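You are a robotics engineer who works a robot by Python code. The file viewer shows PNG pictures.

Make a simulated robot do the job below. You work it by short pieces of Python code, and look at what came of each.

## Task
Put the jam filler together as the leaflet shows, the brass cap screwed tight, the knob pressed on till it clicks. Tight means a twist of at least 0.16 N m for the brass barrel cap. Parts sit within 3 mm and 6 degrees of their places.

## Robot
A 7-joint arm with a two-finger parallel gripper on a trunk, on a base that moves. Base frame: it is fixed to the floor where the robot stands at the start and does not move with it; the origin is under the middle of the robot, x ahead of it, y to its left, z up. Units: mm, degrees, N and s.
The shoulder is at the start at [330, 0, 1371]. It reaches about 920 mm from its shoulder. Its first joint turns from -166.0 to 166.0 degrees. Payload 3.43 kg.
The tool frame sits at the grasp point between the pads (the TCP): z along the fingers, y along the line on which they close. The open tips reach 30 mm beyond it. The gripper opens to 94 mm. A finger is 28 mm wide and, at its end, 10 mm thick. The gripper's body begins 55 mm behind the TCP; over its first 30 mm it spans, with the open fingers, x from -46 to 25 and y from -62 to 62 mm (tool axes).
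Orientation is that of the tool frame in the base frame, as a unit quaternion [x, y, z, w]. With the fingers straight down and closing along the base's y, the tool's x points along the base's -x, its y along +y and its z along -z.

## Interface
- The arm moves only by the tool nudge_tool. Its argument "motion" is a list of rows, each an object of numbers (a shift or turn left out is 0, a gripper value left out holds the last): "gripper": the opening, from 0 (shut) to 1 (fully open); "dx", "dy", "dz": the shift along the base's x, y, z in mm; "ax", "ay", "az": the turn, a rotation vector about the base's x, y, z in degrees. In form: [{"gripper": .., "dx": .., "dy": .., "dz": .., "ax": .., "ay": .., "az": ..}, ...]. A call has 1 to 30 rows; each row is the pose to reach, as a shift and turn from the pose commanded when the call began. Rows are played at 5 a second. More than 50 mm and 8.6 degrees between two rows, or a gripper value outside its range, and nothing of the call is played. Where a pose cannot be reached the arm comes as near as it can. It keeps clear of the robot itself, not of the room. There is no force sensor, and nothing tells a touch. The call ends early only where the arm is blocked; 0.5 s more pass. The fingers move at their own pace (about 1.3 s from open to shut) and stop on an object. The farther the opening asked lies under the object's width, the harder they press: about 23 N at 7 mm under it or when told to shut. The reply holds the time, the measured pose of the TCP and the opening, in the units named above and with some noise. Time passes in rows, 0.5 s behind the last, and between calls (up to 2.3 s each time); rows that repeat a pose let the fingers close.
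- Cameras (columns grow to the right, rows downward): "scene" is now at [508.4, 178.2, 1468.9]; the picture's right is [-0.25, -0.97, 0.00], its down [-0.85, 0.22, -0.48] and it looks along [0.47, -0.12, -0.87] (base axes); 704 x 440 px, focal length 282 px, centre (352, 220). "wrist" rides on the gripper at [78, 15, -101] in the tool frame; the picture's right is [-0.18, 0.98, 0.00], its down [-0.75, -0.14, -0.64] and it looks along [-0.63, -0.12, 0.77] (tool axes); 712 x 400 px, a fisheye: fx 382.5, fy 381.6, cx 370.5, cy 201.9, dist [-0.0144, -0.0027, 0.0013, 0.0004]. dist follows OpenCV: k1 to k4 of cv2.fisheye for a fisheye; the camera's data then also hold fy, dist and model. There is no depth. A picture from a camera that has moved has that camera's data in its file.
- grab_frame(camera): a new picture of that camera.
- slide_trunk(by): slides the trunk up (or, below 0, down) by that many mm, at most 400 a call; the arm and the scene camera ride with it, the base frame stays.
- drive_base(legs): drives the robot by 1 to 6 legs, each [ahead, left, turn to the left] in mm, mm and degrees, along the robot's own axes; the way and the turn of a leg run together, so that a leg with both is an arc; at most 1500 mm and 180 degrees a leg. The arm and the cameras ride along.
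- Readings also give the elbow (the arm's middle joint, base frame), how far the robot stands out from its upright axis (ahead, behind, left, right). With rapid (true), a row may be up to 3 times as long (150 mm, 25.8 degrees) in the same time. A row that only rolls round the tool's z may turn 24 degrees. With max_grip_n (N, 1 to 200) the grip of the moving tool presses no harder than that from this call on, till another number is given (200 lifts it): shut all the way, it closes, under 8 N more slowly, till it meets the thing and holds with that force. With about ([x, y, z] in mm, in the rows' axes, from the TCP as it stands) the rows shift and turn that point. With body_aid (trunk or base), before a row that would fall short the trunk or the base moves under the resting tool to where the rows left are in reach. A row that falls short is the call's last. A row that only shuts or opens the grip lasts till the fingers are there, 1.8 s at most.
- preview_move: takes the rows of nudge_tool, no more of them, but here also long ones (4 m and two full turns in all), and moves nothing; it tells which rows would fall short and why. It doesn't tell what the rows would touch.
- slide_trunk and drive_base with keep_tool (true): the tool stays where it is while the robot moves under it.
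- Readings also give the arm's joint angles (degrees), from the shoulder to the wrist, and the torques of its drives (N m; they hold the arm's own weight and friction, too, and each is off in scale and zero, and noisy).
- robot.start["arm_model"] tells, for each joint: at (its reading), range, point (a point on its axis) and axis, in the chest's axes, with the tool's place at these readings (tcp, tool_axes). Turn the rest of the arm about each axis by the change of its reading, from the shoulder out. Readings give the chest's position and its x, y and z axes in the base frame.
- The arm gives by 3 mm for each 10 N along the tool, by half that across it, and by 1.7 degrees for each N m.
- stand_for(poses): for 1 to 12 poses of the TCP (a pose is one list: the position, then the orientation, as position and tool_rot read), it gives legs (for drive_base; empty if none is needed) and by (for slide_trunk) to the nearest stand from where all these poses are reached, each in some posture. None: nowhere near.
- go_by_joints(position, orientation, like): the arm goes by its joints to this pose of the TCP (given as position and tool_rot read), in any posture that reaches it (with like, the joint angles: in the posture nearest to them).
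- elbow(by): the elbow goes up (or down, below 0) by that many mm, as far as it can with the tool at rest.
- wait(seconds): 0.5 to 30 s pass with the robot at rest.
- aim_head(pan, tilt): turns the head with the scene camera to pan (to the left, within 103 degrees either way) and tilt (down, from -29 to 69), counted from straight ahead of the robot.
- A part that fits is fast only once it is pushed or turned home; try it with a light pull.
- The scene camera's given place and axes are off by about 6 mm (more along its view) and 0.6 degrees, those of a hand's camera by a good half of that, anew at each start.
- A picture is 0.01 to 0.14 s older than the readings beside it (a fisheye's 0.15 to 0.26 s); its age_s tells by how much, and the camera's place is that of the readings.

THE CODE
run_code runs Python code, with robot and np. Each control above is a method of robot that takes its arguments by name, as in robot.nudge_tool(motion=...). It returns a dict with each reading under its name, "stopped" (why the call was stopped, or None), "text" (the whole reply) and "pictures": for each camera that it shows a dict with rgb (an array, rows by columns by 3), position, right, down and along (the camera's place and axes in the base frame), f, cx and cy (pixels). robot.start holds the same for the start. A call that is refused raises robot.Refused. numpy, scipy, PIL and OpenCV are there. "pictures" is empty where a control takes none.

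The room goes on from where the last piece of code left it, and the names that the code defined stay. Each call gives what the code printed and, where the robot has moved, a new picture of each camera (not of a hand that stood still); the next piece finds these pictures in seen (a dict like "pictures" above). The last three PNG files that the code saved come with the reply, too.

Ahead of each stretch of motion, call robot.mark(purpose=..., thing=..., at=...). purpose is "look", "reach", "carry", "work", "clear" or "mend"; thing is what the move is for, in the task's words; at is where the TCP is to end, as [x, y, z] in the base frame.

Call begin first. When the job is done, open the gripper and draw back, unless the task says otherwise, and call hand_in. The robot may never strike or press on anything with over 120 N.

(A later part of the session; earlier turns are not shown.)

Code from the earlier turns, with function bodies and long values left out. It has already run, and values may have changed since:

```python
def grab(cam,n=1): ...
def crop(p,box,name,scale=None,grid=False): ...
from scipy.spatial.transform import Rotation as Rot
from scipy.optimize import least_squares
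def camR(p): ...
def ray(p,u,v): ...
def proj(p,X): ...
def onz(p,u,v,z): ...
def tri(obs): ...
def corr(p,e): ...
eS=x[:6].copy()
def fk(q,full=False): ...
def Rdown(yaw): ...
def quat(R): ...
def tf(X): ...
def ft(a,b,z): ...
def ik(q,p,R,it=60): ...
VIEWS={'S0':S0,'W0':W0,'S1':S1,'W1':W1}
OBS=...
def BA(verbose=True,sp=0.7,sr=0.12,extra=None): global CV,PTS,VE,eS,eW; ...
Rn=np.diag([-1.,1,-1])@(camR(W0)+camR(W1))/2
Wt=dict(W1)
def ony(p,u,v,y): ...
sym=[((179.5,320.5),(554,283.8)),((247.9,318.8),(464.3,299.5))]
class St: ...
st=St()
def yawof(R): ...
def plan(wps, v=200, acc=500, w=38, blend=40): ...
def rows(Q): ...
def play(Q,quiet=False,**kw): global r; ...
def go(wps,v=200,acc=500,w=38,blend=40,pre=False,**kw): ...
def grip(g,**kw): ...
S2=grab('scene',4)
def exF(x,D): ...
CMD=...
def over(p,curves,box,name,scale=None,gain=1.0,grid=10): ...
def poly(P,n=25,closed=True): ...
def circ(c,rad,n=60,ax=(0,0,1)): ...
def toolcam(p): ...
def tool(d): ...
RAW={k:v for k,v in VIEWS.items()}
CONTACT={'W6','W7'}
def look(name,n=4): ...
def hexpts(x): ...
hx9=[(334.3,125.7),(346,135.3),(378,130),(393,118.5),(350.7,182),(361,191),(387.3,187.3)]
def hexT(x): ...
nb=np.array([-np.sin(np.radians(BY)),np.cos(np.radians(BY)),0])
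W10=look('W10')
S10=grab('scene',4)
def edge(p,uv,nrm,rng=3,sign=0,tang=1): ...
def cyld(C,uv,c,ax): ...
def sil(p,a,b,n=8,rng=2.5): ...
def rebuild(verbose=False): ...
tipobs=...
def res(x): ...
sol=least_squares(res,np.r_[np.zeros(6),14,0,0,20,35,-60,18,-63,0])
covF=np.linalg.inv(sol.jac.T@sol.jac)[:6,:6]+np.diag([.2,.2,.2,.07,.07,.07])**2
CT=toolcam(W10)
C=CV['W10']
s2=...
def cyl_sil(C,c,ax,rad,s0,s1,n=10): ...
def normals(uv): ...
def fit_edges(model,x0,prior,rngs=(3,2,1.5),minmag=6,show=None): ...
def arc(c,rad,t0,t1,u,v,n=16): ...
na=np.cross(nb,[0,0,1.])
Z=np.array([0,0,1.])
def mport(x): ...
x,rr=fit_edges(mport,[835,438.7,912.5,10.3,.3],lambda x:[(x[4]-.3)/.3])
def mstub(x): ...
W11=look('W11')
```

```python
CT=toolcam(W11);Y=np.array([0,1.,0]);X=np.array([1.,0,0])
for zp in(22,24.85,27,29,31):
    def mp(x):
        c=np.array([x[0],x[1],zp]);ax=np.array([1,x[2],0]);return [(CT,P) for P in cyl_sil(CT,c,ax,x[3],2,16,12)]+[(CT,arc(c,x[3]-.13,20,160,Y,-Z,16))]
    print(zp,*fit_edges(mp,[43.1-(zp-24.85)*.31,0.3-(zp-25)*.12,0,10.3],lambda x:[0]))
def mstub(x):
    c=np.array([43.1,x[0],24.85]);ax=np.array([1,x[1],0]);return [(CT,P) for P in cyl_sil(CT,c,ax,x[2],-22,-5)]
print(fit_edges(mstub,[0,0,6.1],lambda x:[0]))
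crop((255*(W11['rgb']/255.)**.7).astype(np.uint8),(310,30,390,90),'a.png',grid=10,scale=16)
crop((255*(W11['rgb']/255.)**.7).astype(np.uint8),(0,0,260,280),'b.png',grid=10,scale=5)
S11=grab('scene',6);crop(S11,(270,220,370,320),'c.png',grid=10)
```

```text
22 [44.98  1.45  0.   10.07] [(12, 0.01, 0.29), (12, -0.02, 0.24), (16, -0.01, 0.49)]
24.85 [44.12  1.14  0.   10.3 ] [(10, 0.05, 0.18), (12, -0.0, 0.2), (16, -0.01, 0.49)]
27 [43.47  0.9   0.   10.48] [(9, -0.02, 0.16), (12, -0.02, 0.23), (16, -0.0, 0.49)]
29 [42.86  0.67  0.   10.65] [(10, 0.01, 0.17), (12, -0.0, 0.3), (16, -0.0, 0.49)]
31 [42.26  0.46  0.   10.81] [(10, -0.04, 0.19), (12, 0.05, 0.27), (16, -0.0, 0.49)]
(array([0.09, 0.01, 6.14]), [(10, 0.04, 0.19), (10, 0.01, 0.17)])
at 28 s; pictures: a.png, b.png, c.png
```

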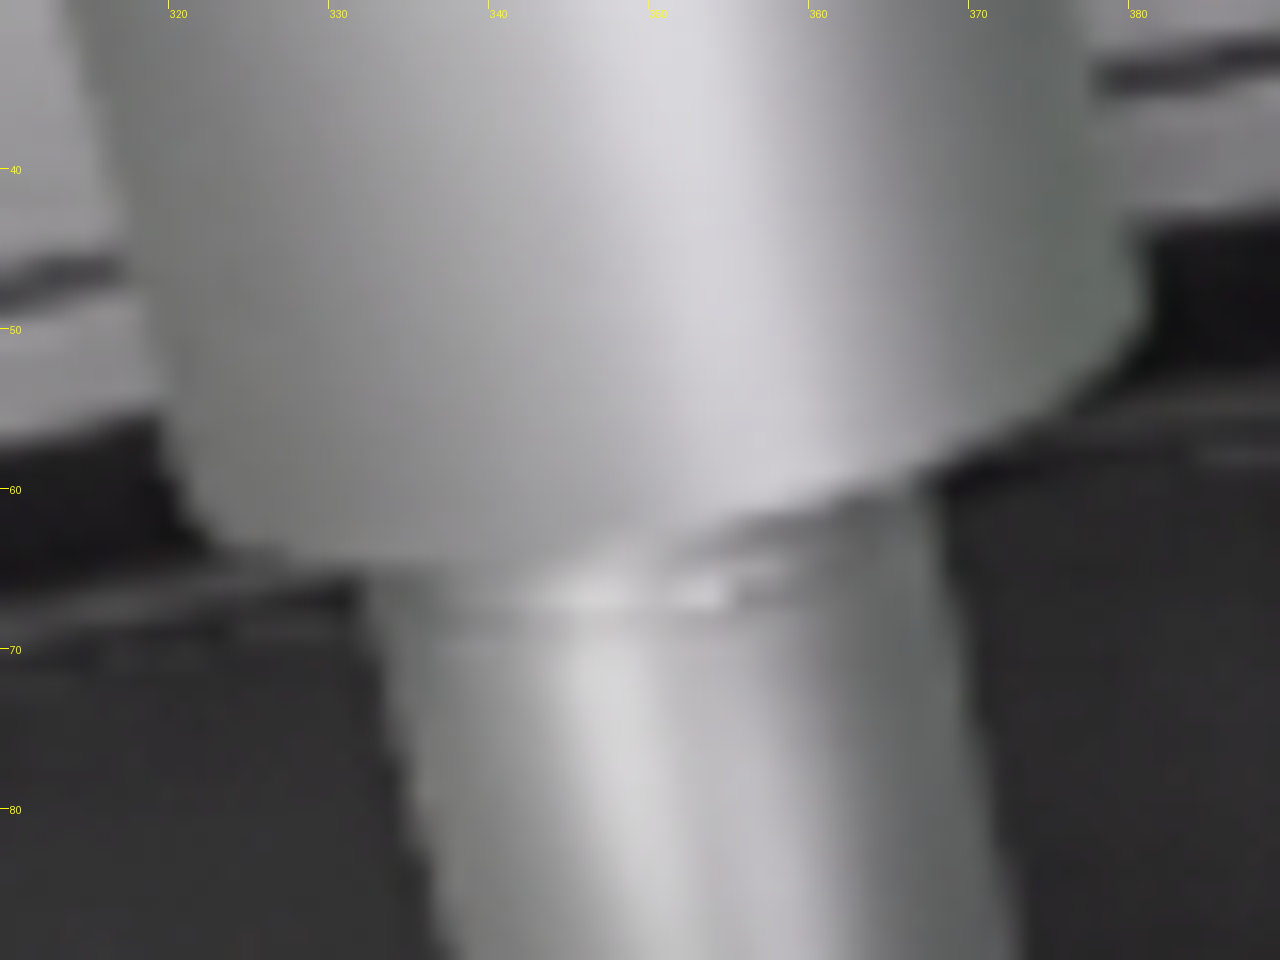

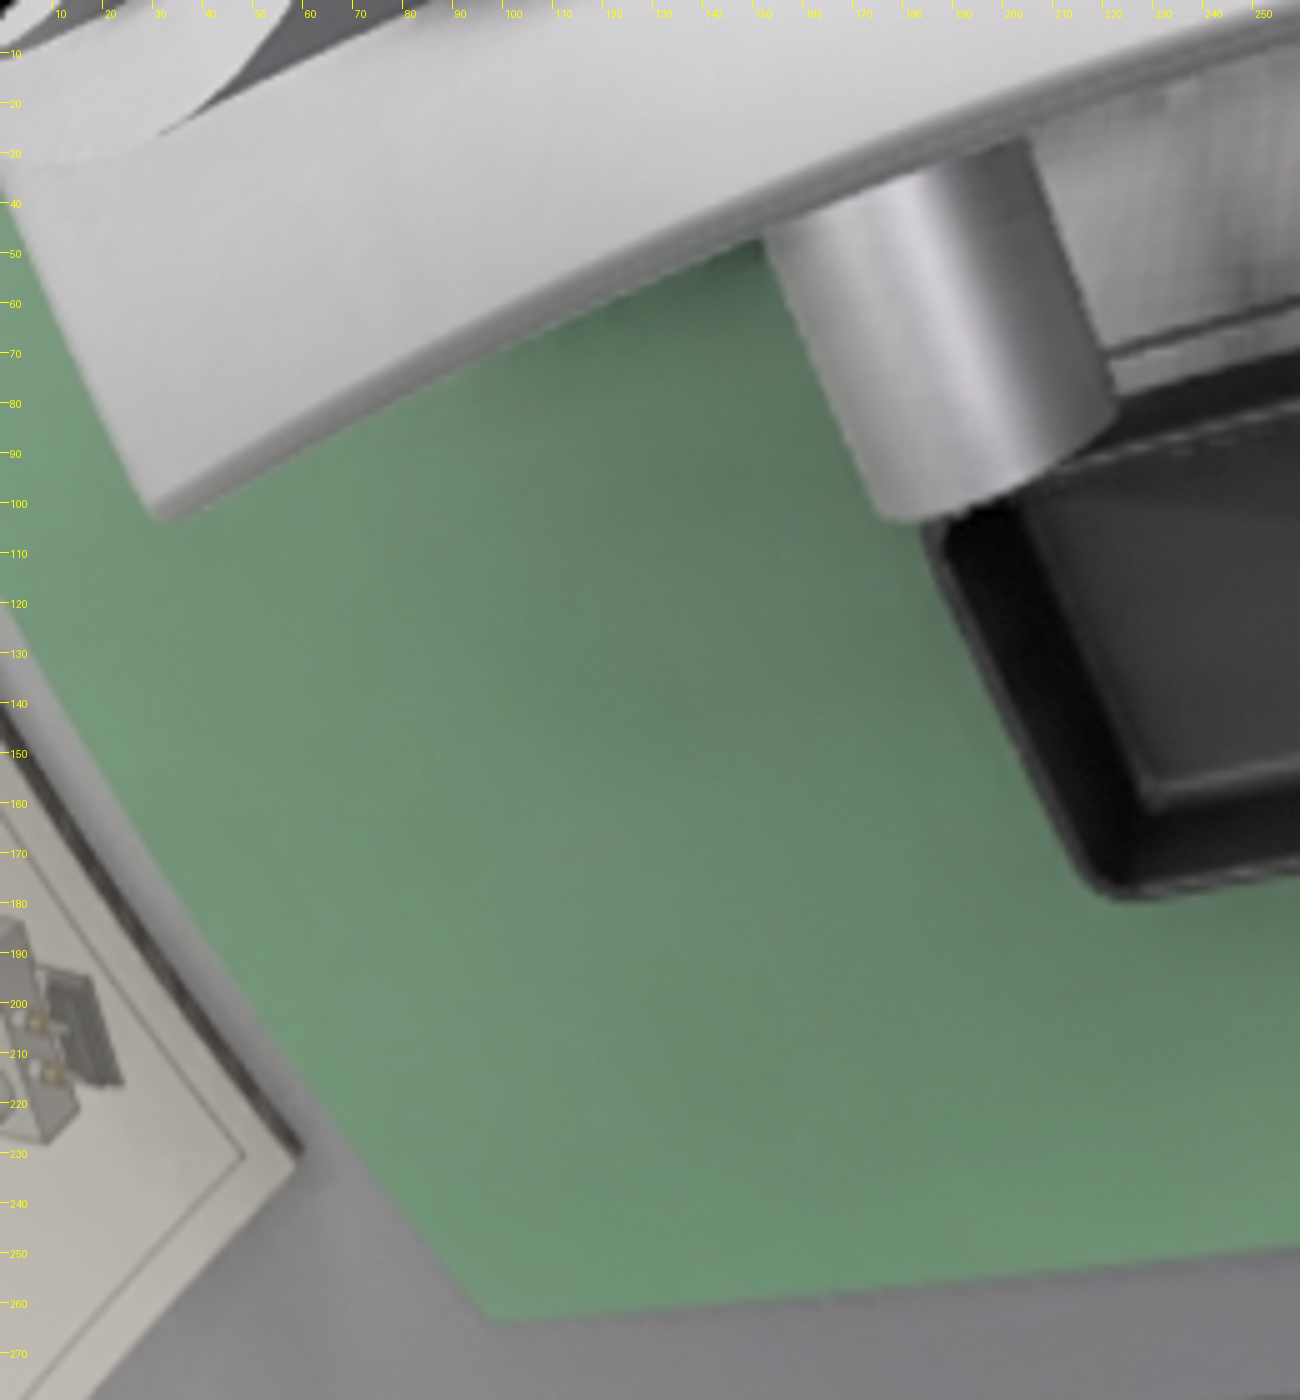

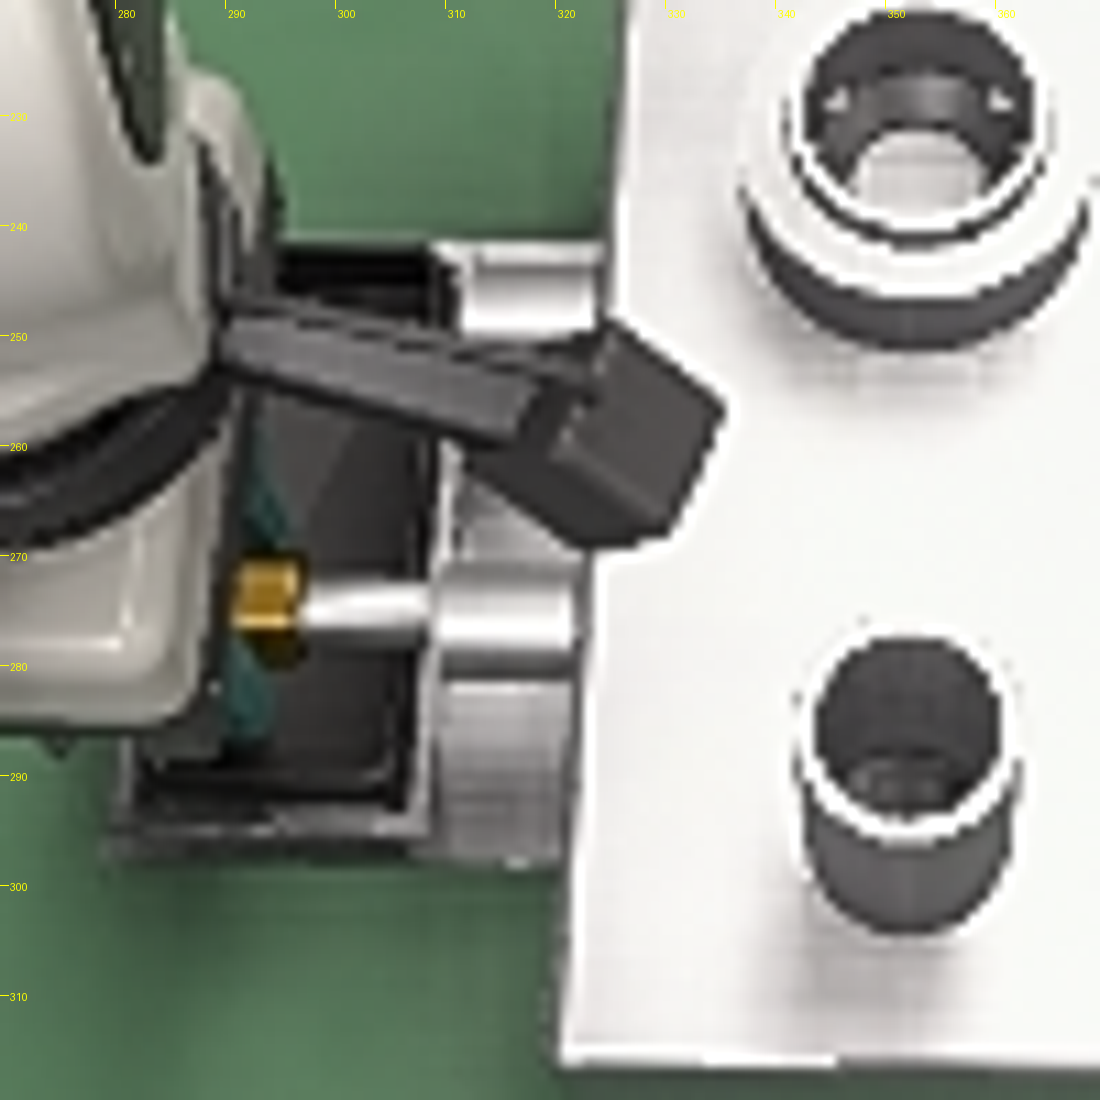

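```python
robot.mark(purpose='mend',thing='left nozzle into the near port',at=tool([-1,0,2.9]).tolist())
go([(tool([-6,0,0.5]),None,None),(tool([-6,0.1,2.9]),None,None),(tool([-0.5,0.1,2.9]),None,None)],v=22,acc=100,blend=1.2)
W12=look('W12');CONTACT.add('W12')
crop(W12,(270,0,450,200),'a.png',grid=10,scale=6)
```

```text
rows 5 t 29.5 stopped None cmd [928.43 253.69 934.3 ] tab [835.34 478.07 934.3 ] meas-cmd [0.17 0.51 1.  ] rot err [ 0.25  0.05 -0.31] gap 20.8 
  q [-88.2, 57.5, 92.6, 91.4, -57.2, -88.6, -78.7] tau [-0.32, 15.27, -7.03, 5.2, -1.2, -0.02, 0.09] chest [557.0, 0.5, 1369.8]
W12 cam in cmd tool [  76.44   14.38 -102.  ] [-0.13 -0.18  0.31]
at 30 s; pictures: scene, wrist, a.png
```

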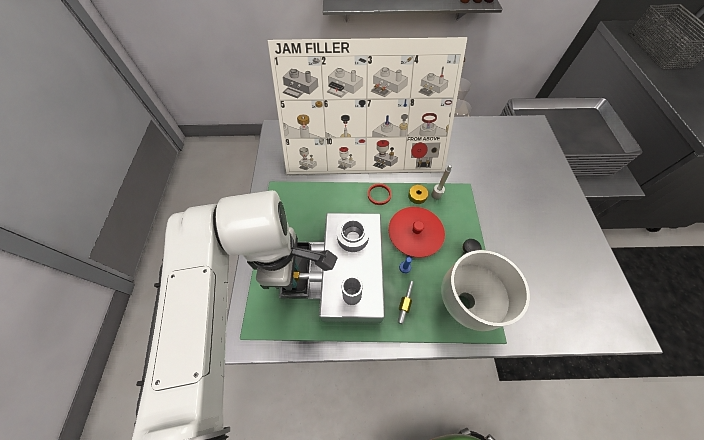

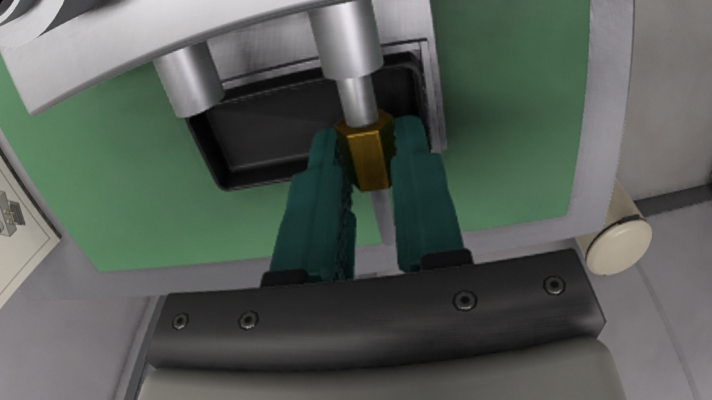

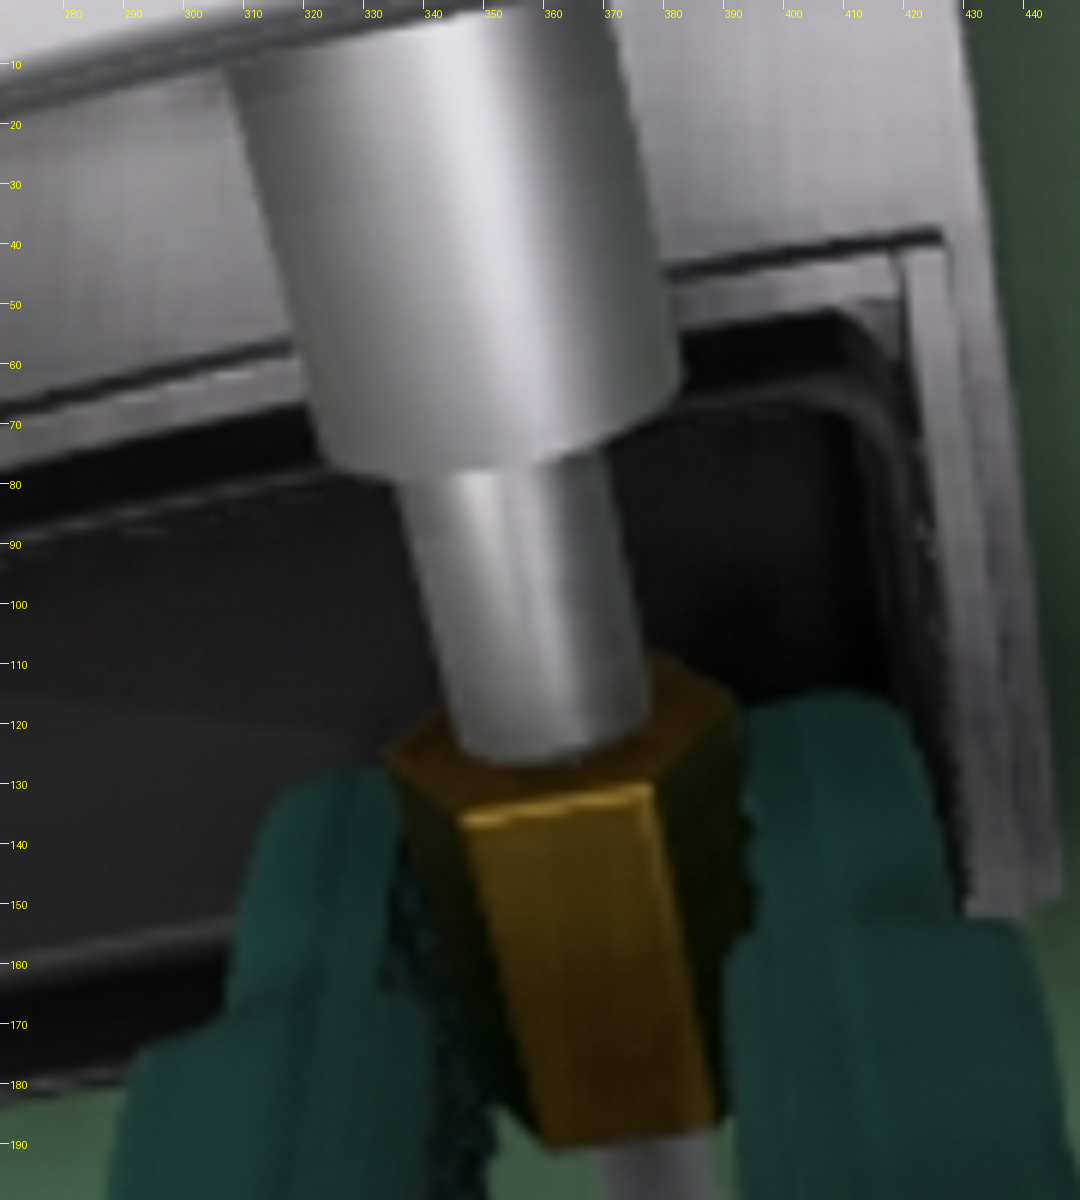

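```python
robot.mark(purpose='work',thing='left nozzle into the near port',at=tool([23,0,0]).tolist())
go([(tool([22.5,0.1,0]),None,None)],v=25,acc=100)
W13=look('W13');CONTACT.add('W13')
crop((255*(W13['rgb']/255.)**.7).astype(np.uint8),(290,40,450,210),'a.png',grid=10,scale=7)
def portT(p,x0,zp=24.85,s=(2,16)):
    CT=toolcam(p)
    def mp(x):
        c=np.array([x[0],x[1],zp]);ax=np.array([1,x[2],0]);return [(CT,P) for P in cyl_sil(CT,c,ax,x[3],s[0],s[1],12)]+[(CT,arc(c,x[3]-.13,20,160,Y,-Z,16))]
    return fit_edges(mp,[x0[0],x0[1],0,10.5],lambda x:[x[2]*50])
print(portT(W12,[39.6,0.3]))
```

```text
rows 6 t 31.0 stopped None cmd [922.37 232.02 934.3 ] tab [834.9  455.57 934.3 ] meas-cmd [0.73 2.78 1.4 ] rot err [ 0.32 -0.04 -0.15] gap 20.8 
  q [-88.8, 56.9, 94.2, 95.0, -56.4, -89.2, -82.1] tau [1.22, 11.2, -4.84, 6.2, -2.13, -0.34, -0.06] chest [557.0, 0.8, 1370.3]
W13 cam in cmd tool [  73.66   15.07 -101.4 ] [-0.03 -0.2   0.18]
(array([39.09,  0.88,  0.  , 10.6 ]), [(12, 0.05, 0.3), (12, -0.04, 0.26), (16, 0.02, 0.28)])
at 31 s; pictures: scene, wrist, a.png
```

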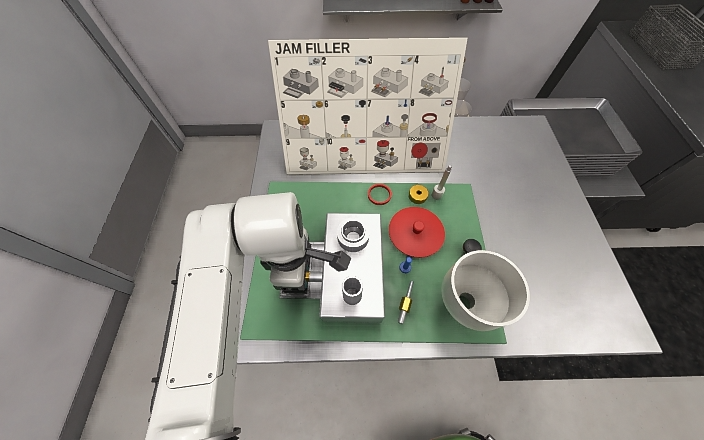

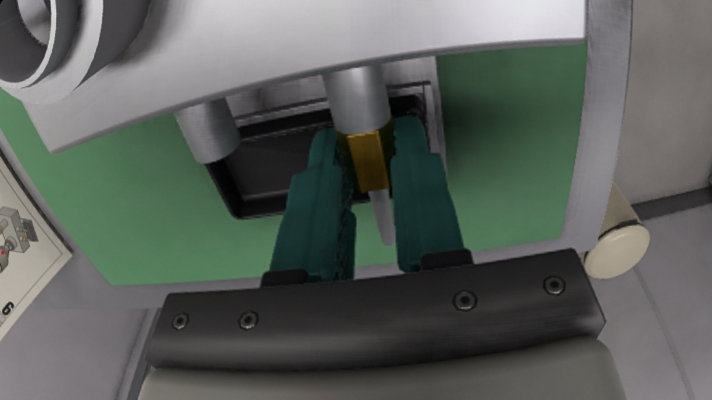

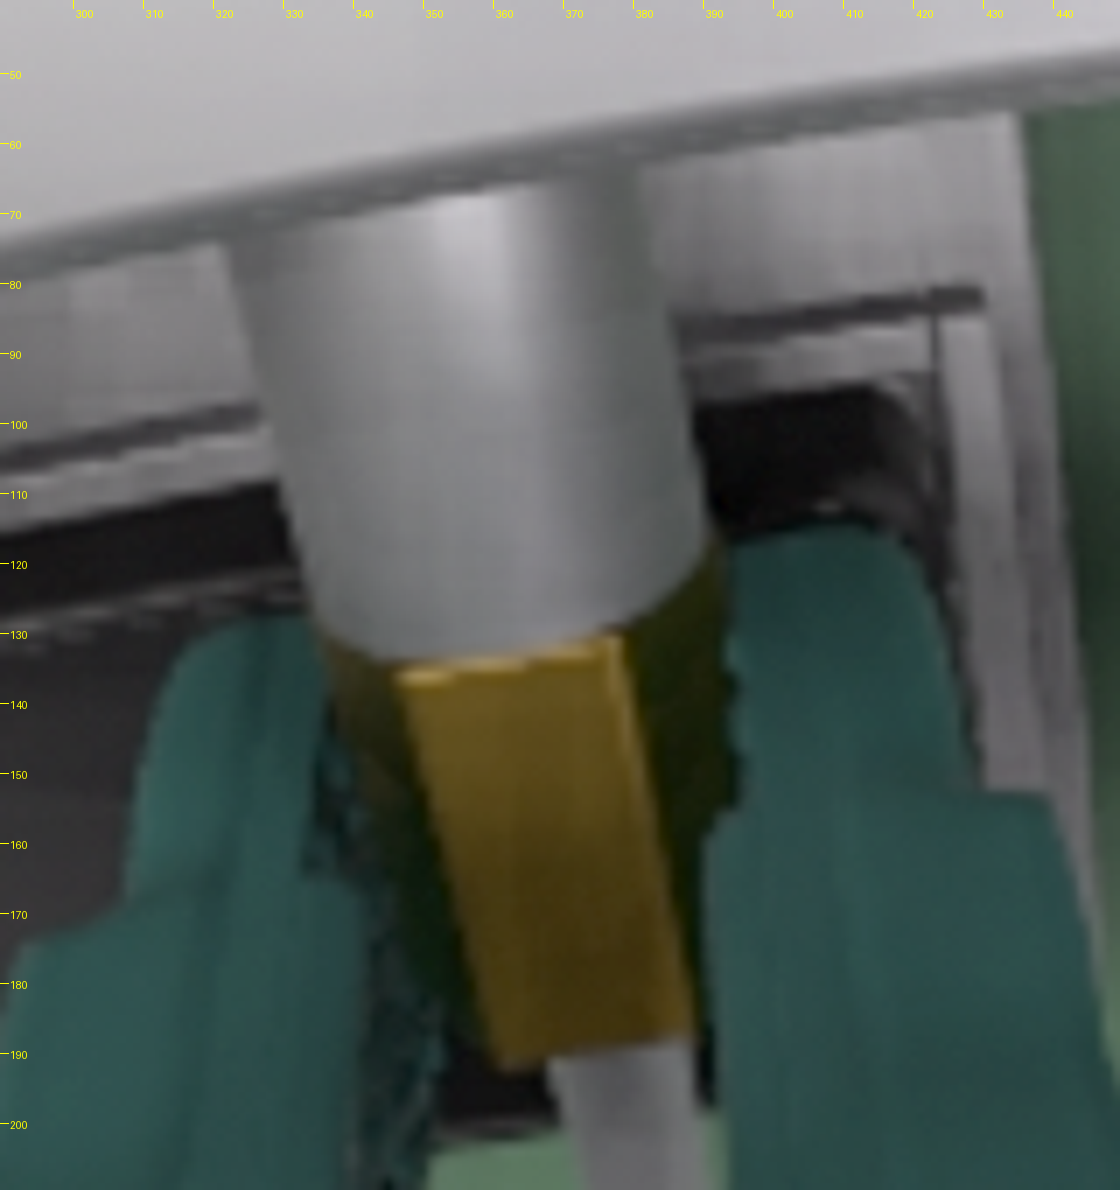

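```python
def port2T(p,x0,zp=24.85):
    CT=toolcam(p)
    def mp(x):
        c=np.array([x[0],x[1],zp]);return [(CT,P) for P in cyl_sil(CT,c,X,10.5,3,14,12)]+[(CT,arc(c,10.4,20,120,Y,-Z,16))]
    return fit_edges(mp,x0,lambda x:[0],rngs=(5,3,2))
print(port2T(W12,[39.2,-58.3]),port2T(W13,[18.5,-58.3]))
go([(tool([3,0,0]),None,None)],v=15,acc=100)
W14=look('W14');CONTACT.add('W14')
print(port2T(W14,[18,-58.3]))
crop((255*(W14['rgb']/255.)**.7).astype(np.uint8),(290,40,450,210),'a.png',grid=10,scale=7)
```

```text
(array([ 39.02, -59.87]), [(12, -0.31, 0.14), (12, 0.49, 0.17), (16, -0.02, 0.43)]) (array([ 18.03, -60.69]), [(11, -0.35, 0.17), (12, 0.29, 0.15), (16, 0.02, 0.15)])
rows 2 t 31.5 stopped None cmd [921.57 229.13 934.3 ] tab [834.85 452.57 934.3 ] meas-cmd [1.43 5.57 1.5 ] rot err [ 0.48 -0.07 -0.06] gap 20.8 
  q [-88.8, 56.9, 94.2, 95.2, -56.2, -89.2, -82.3] tau [2.51, 9.43, -4.07, 7.83, -3.19, -0.58, -0.01] chest [557.1, 1.0, 1370.3]
W14 cam in cmd tool [  71.75   16.02 -101.  ] [-0.04 -0.62  0.15]
(array([ 18.05, -60.72]), [(11, -0.39, 0.28), (12, 0.36, 0.16), (16, -0.0, 0.17)])
at 32 s; pictures: scene, wrist, a.png
```

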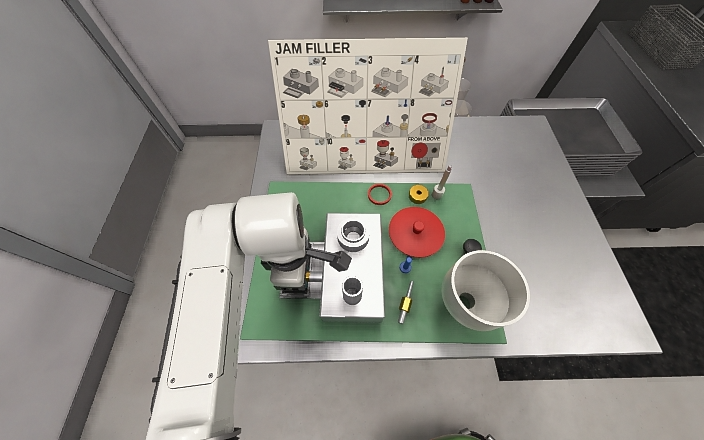

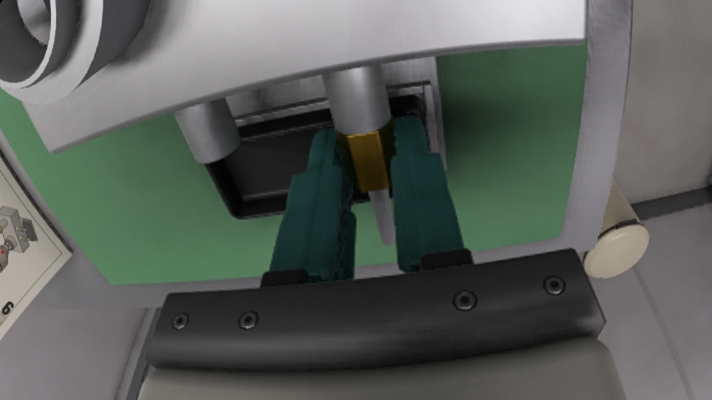

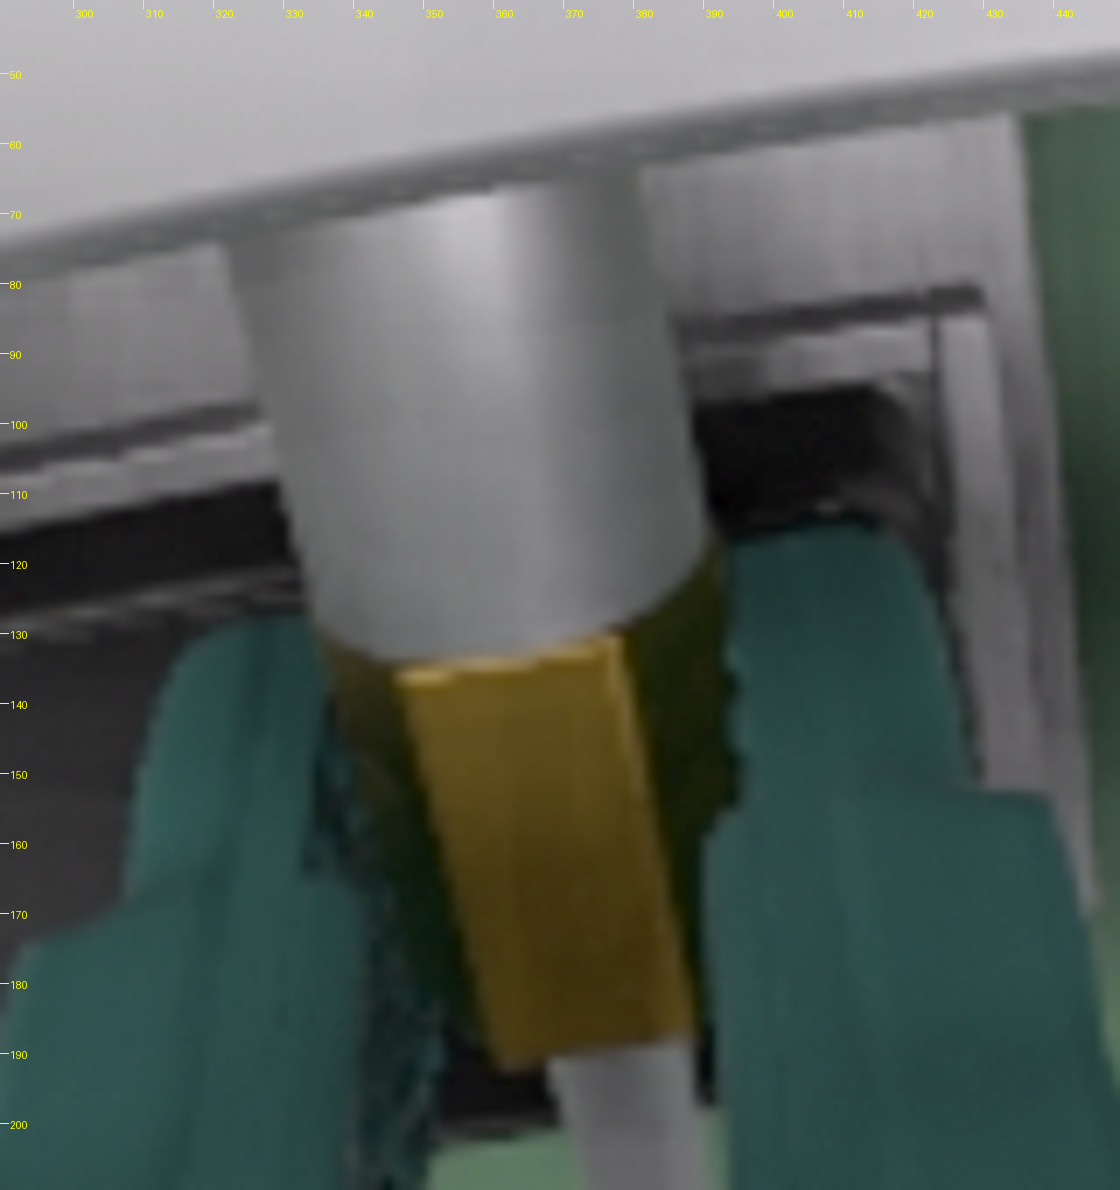

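```python
go([(tool([-6.7,0,0]),None,None)],v=20,acc=100)
W15=look('W15');CONTACT.add('W15')
print(port2T(W15,[18.5,-60.3]))
crop((255*(W15['rgb']/255.)**.7).astype(np.uint8),(290,40,450,210),'a.png',grid=10,scale=7)
```

```text
rows 3 t 32.4 stopped None cmd [923.35 235.59 934.3 ] tab [834.95 459.27 934.3 ] meas-cmd [ 0.15 -0.69 -0.5 ] rot err [ 0.02  0.16 -0.15] gap 20.8 
  q [-88.7, 56.9, 94.0, 94.4, -56.6, -89.1, -81.5] tau [-0.22, 14.73, -7.03, 4.79, -0.92, 0.11, 0.2] chest [556.9, 0.1, 1370.3]
W15 cam in cmd tool [  76.96   14.77 -100.9 ] [-0.06 -0.01  0.23]
(array([ 17.84, -60.82]), [(10, -0.45, 0.23), (12, 0.4, 0.2), (16, -0.03, 0.19)])
at 32 s; pictures: scene, wrist, a.png
```

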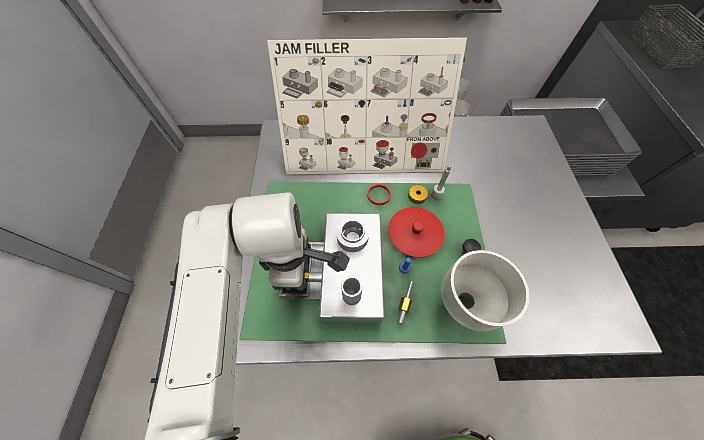

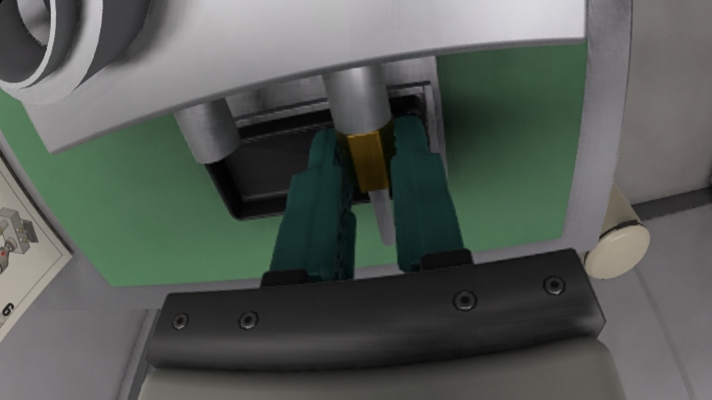

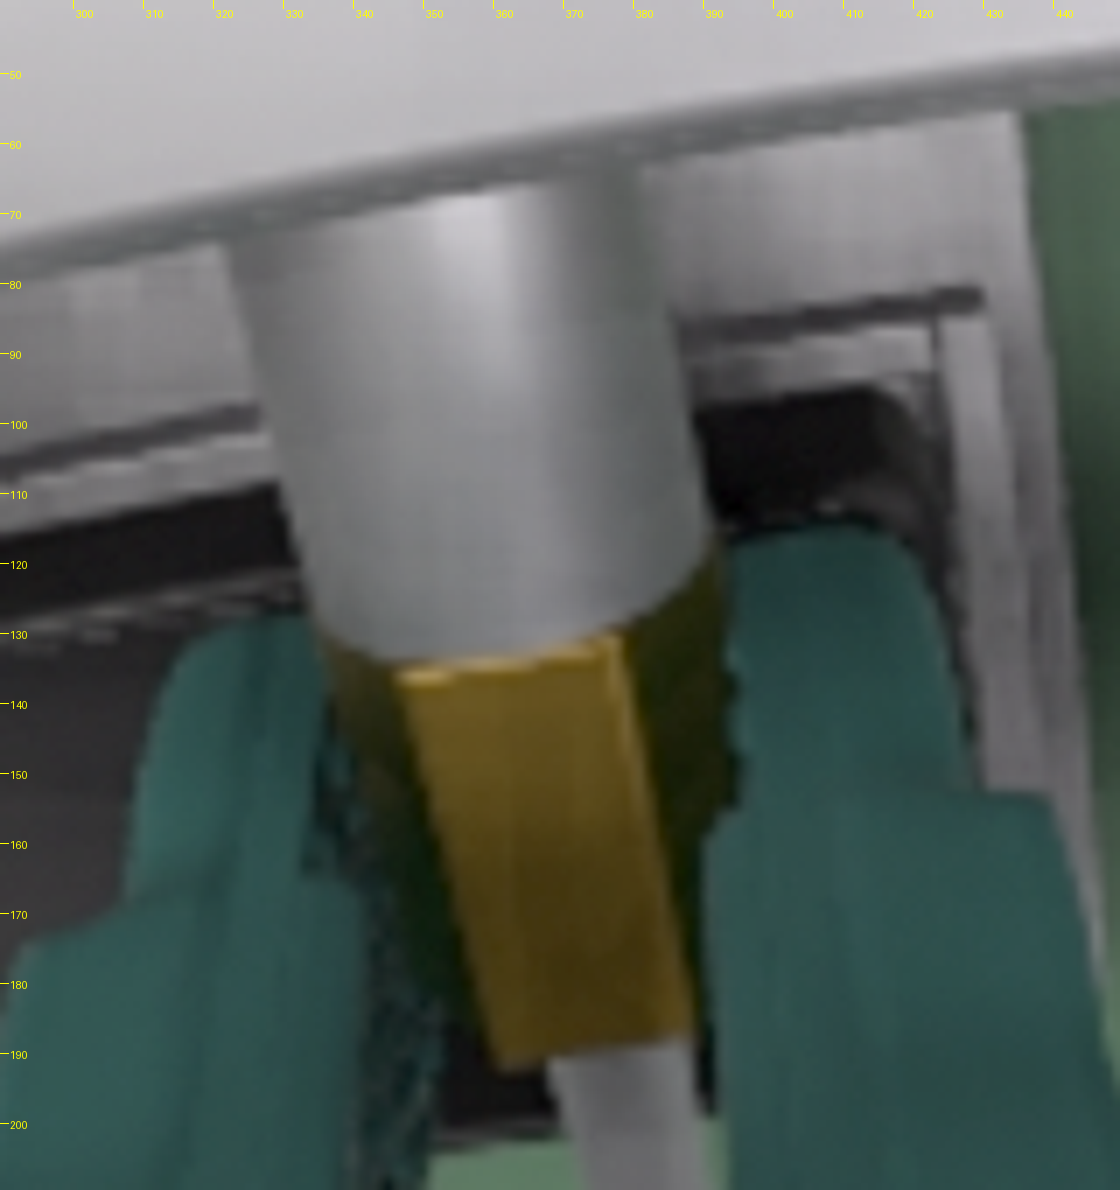

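```python
go([(tool([-2,0,0]),None,None)],v=20,acc=100)
W16=look('W16');CONTACT.add('W16')
print(port2T(W16,[18.5,-60.3]))
```

```text
rows 2 t 33.2 stopped None cmd [923.88 237.52 934.3 ] tab [834.98 461.27 934.3 ] meas-cmd [ 0.02  0.28 -0.7 ] rot err [ 0.18  0.14 -0.15] gap 20.8 
  q [-88.7, 57.0, 93.9, 94.1, -56.7, -89.1, -81.2] tau [-0.46, 15.72, -6.88, 5.13, -1.01, 0.02, 0.18] chest [556.9, 0.5, 1370.3]
W16 cam in cmd tool [  75.95   14.77 -101.2 ] [-0.13 -0.08  0.2 ]
(array([ 19.94, -61.2 ]), [(12, -0.56, 0.4), (12, 0.64, 0.15), (16, 0.05, 0.18)])
at 33 s; pictures: scene, wrist
```

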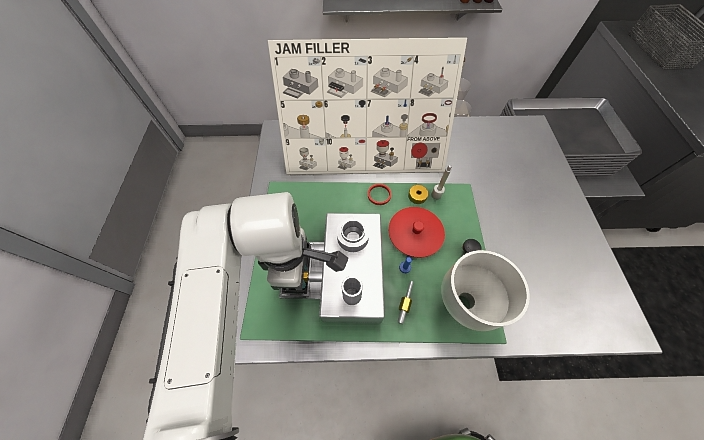

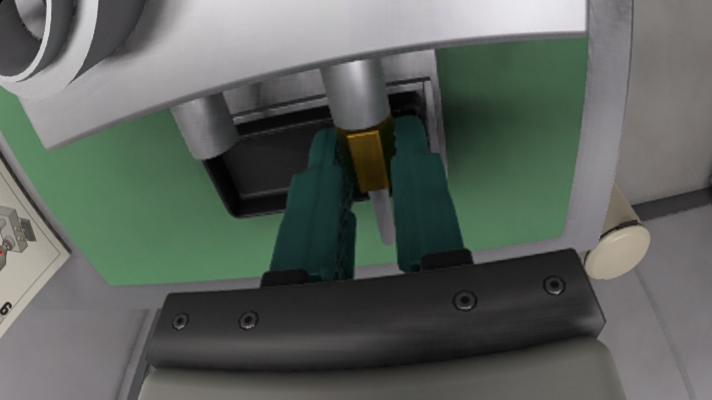

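```python
p0=st.p.copy()
Q=[np.r_[st.R@[d,0,0],0,0,0,0] for d in(3,6,6,3)]
play(Q)
W17=look('W17');CONTACT.add('W17')
print(port2T(W17,[18,-60.6]))
robot.mark(purpose='clear',thing='left nozzle',at=tool([0,0,-60]).tolist())
grip(34/94)
W18=look('W18')
print(port2T(W18,[17.5,-60.6]))
crop((255*(W18['rgb']/255.)**.7).astype(np.uint8),(290,40,450,260),'a.png',grid=10,scale=6)
```

```text
rows 4 t 34.3 stopped None cmd [923.09 234.62 934.3 ] tab [834.94 458.27 934.3 ] meas-cmd [1.11 0.48 0.2 ] rot err [ 0.18  0.14 -0.15] gap 20.8 
  q [-88.7, 56.8, 94.0, 94.6, -56.5, -89.3, -81.6] tau [0.1, 13.59, -7.27, 4.88, -1.12, 0.02, 0.17] chest [556.9, 0.4, 1370.3]
W17 cam in cmd tool [  76.78   14.75 -101.5 ] [-0.05 -0.09  0.34]
(array([ 17.9 , -60.62]), [(11, -0.29, 0.47), (12, 0.31, 0.14), (16, -0.0, 0.1)])
rows 1 t 35.0 stopped None cmd [923.09 234.62 934.3 ] tab [834.94 458.27 934.3 ] meas-cmd [ 1.31  0.58 -0.2 ] rot err [ 0.02  0.16 -0.15] gap 33.6 
  q [-88.7, 56.7, 94.0, 94.5, -56.5, -89.3, -81.6] tau [-0.43, 14.52, -7.16, 4.95, -0.87, 0.01, 0.13] chest [556.9, 0.4, 1370.3]
W18 cam in cmd tool [  76.64   14.58 -101.1 ] [-0.05 -0.07  0.35]
(array([ 17.61, -60.63]), [(11, -0.45, 0.13), (12, 0.55, 0.12), (16, -0.08, 0.2)])
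at 35 s; pictures: scene, wrist, a.png
```

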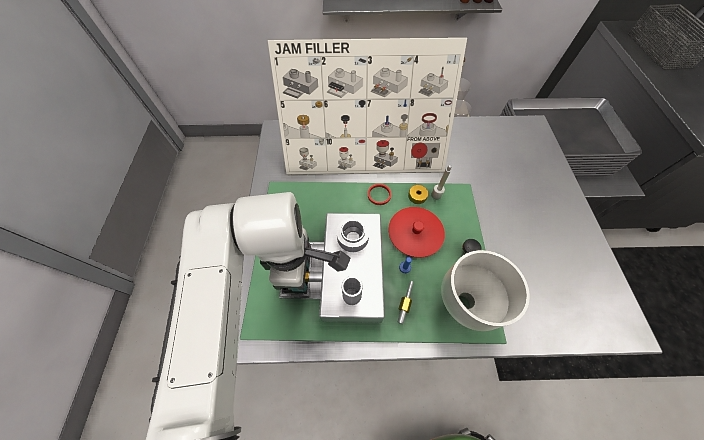

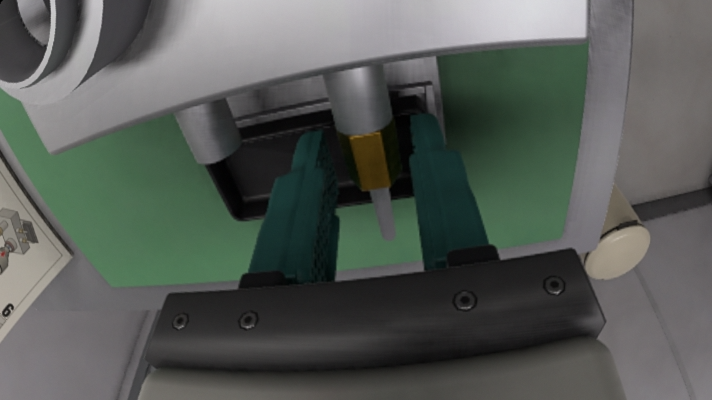

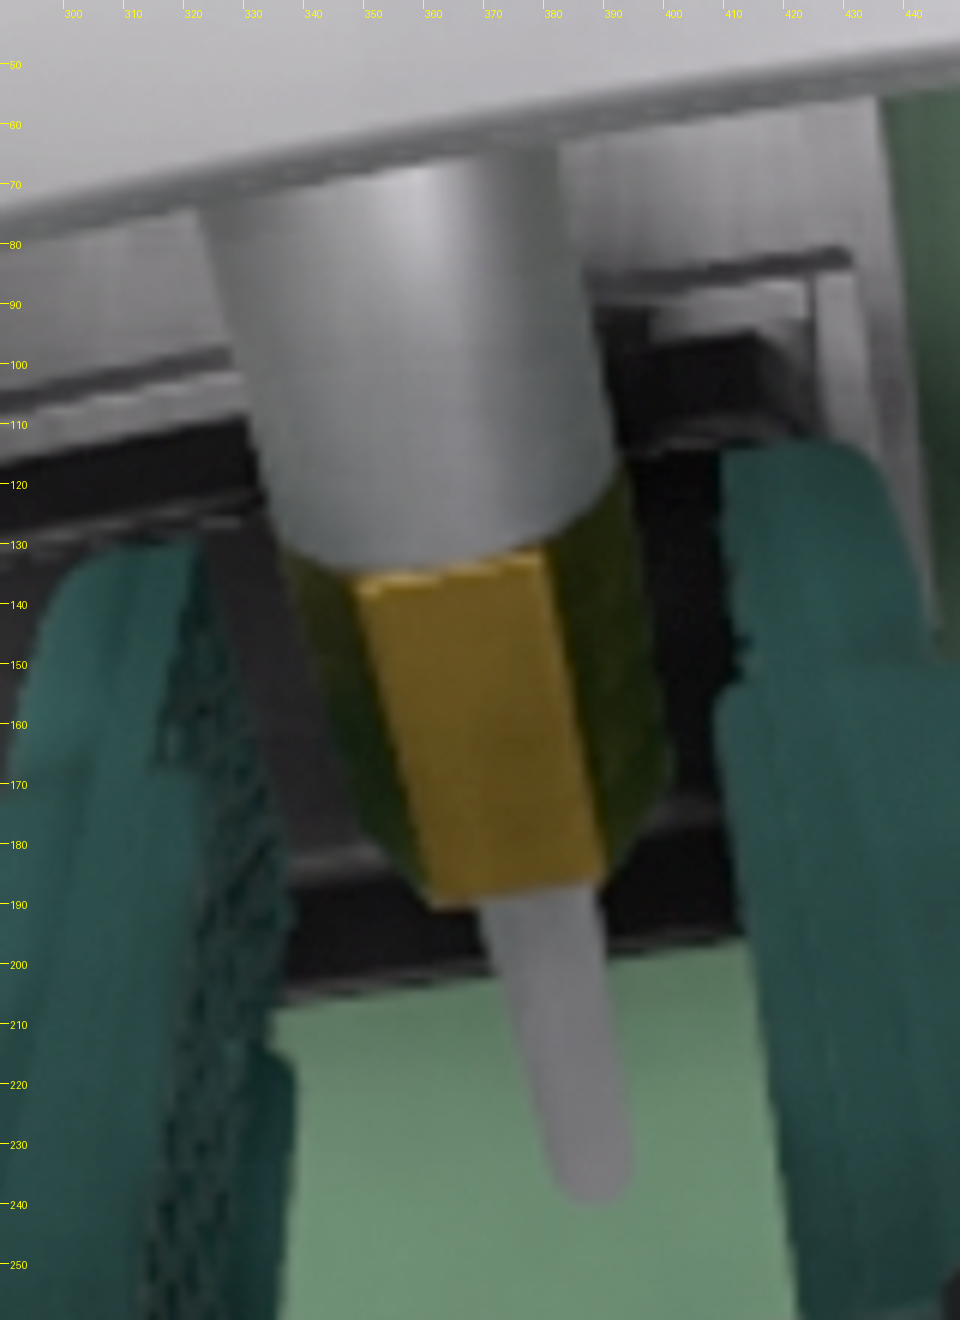

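```python
def mhop(x):
    c=ft(*x[:3]);M=[]
    for v in('S0','S1','W0','W2'):
        M+=[(CV[v],circ(c,x[3],48)),(CV[v],circ(c,x[4],48))]
    return M
x,rr=fit_edges(mhop,[791,125,993,58,54],lambda x:[0],rngs=(2,1.5,1.2));print(x,rr);HOP=x.copy()
over(CV['S1'],[P for C,P in mhop(x) if C is CV['S1']],(430,235,540,340),'a.png')
over(CV['W2'],[P for C,P in mhop(x) if C is CV['W2']],(0,0,130,160),'b.png')
for k in('nozR','nozRb','valve'):print(k,tf(PTS[k]))
```

```text
[790.92 128.11 999.65  59.76  58.89] [(48, 0.04, 0.63), (48, -0.24, 0.63), (48, 0.47, 0.83), (48, 0.56, 0.7), (48, -0.19, 0.54), (48, -0.49, 0.57), (34, -0.55, 0.65), (34, -0.51, 0.97)]
nozR [836.45 228.41 877.54]
nozRb [753.33 258.23 874.59]
valve [868.16 238.6  917.07]
at 35 s; pictures: a.png, b.png
```

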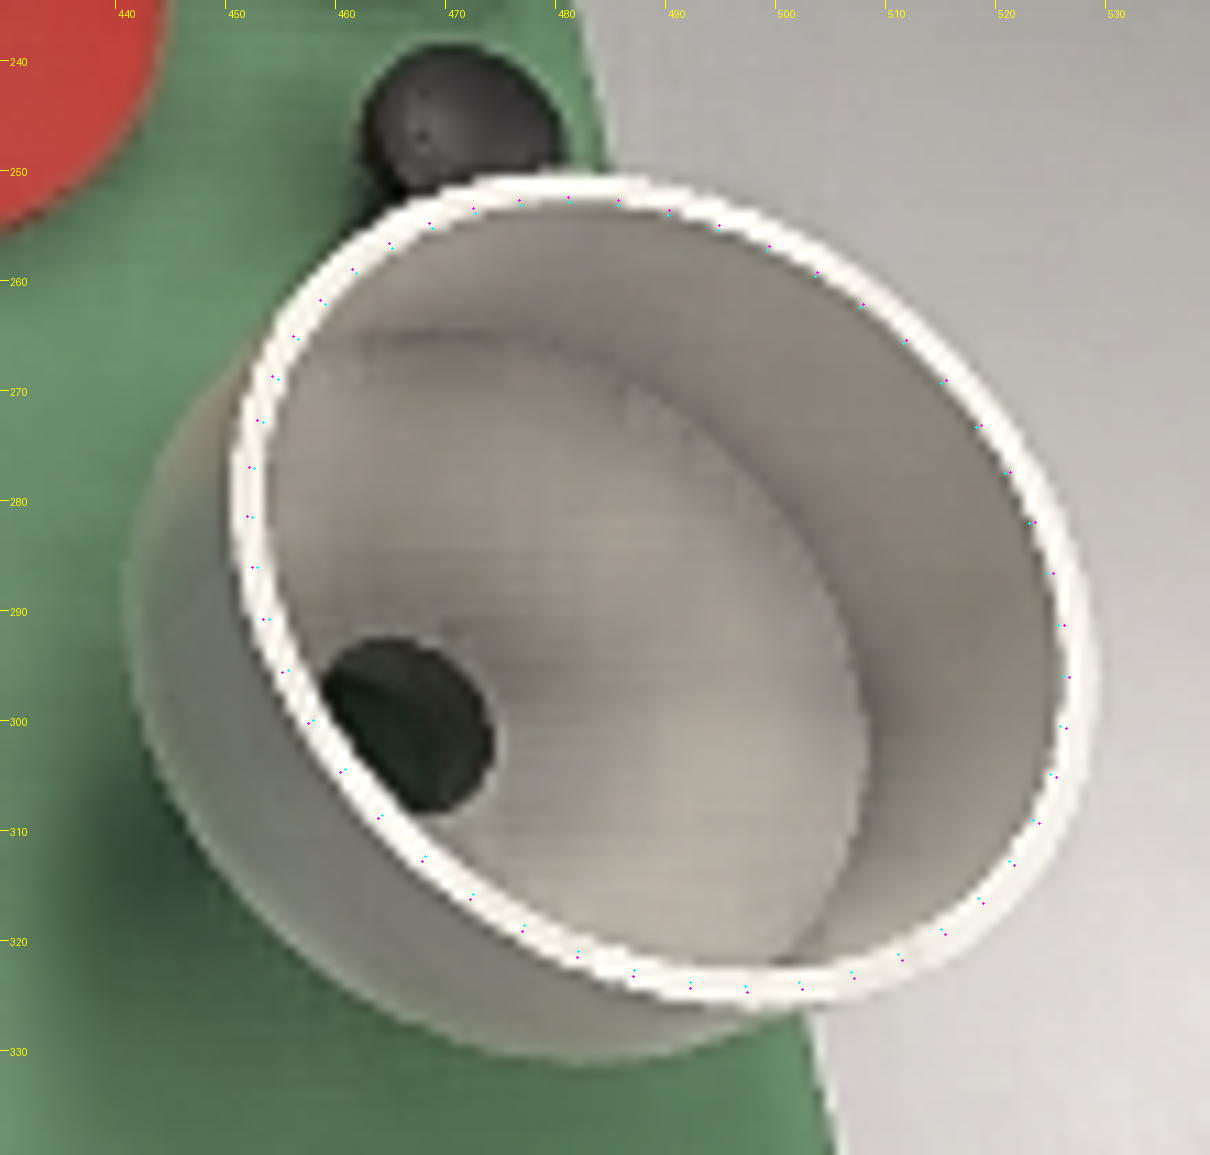

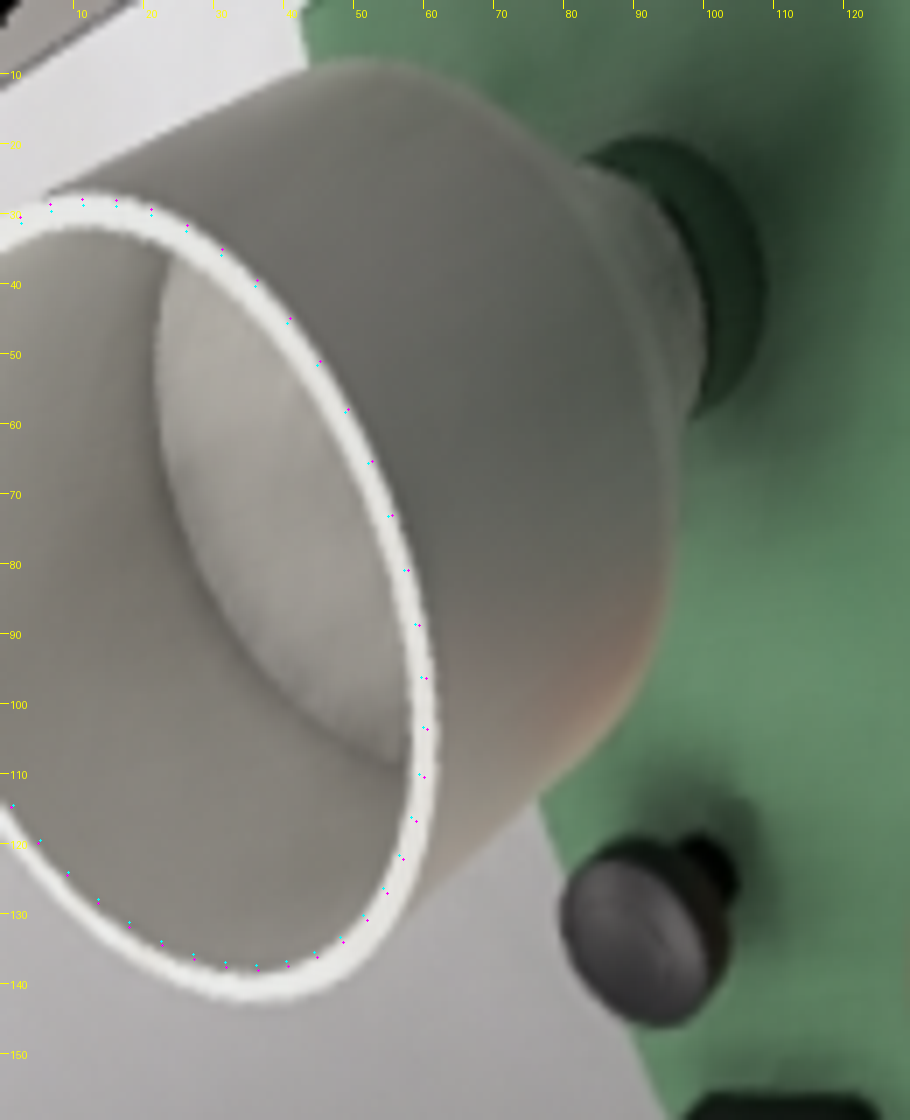

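```python
x,rr=fit_edges(mhop,[791,127.5,999,63,58.5],lambda x:[0],rngs=(1.5,1.5,1.2,1.2));print(x,rr);HOP=x.copy()
over(CV['W2'],[P for C,P in mhop(x) if C is CV['W2']],(0,0,130,160),'a.png')
def T2W(k,P): return CMD[k][0]+np.array(P,float)@CMD[k][1].T
def rect(x0,x1,y,z): return poly([[x0,y,z],[x1,y,z],[x1,-y,z],[x0,-y,z]])
over(corr(S2,eS),[T2W('W2',rect(-46,25,46,-85)),T2W('W2',rect(-25,25,46,-55)),T2W('W2',rect(-46,25,46,-110))],(160,130,340,310),'b.png',scale=7)
over(corr(S10,eS),[T2W('W10',rect(-46,25,46,-85)),T2W('W10',rect(-25,25,46,-55)),T2W('W10',rect(-46,25,46,-110))],(225,205,345,305),'c.png')
```

```text
[ 790.96  130.94 1001.82   60.4    60.27] [(48, -0.01, 0.54), (48, -0.08, 0.5), (48, 0.08, 0.63), (48, 0.02, 0.59), (48, 0.07, 0.6), (48, 0.04, 0.59), (33, 0.23, 0.62), (33, 0.1, 0.66)]
at 35 s; pictures: a.png, b.png, c.png
```

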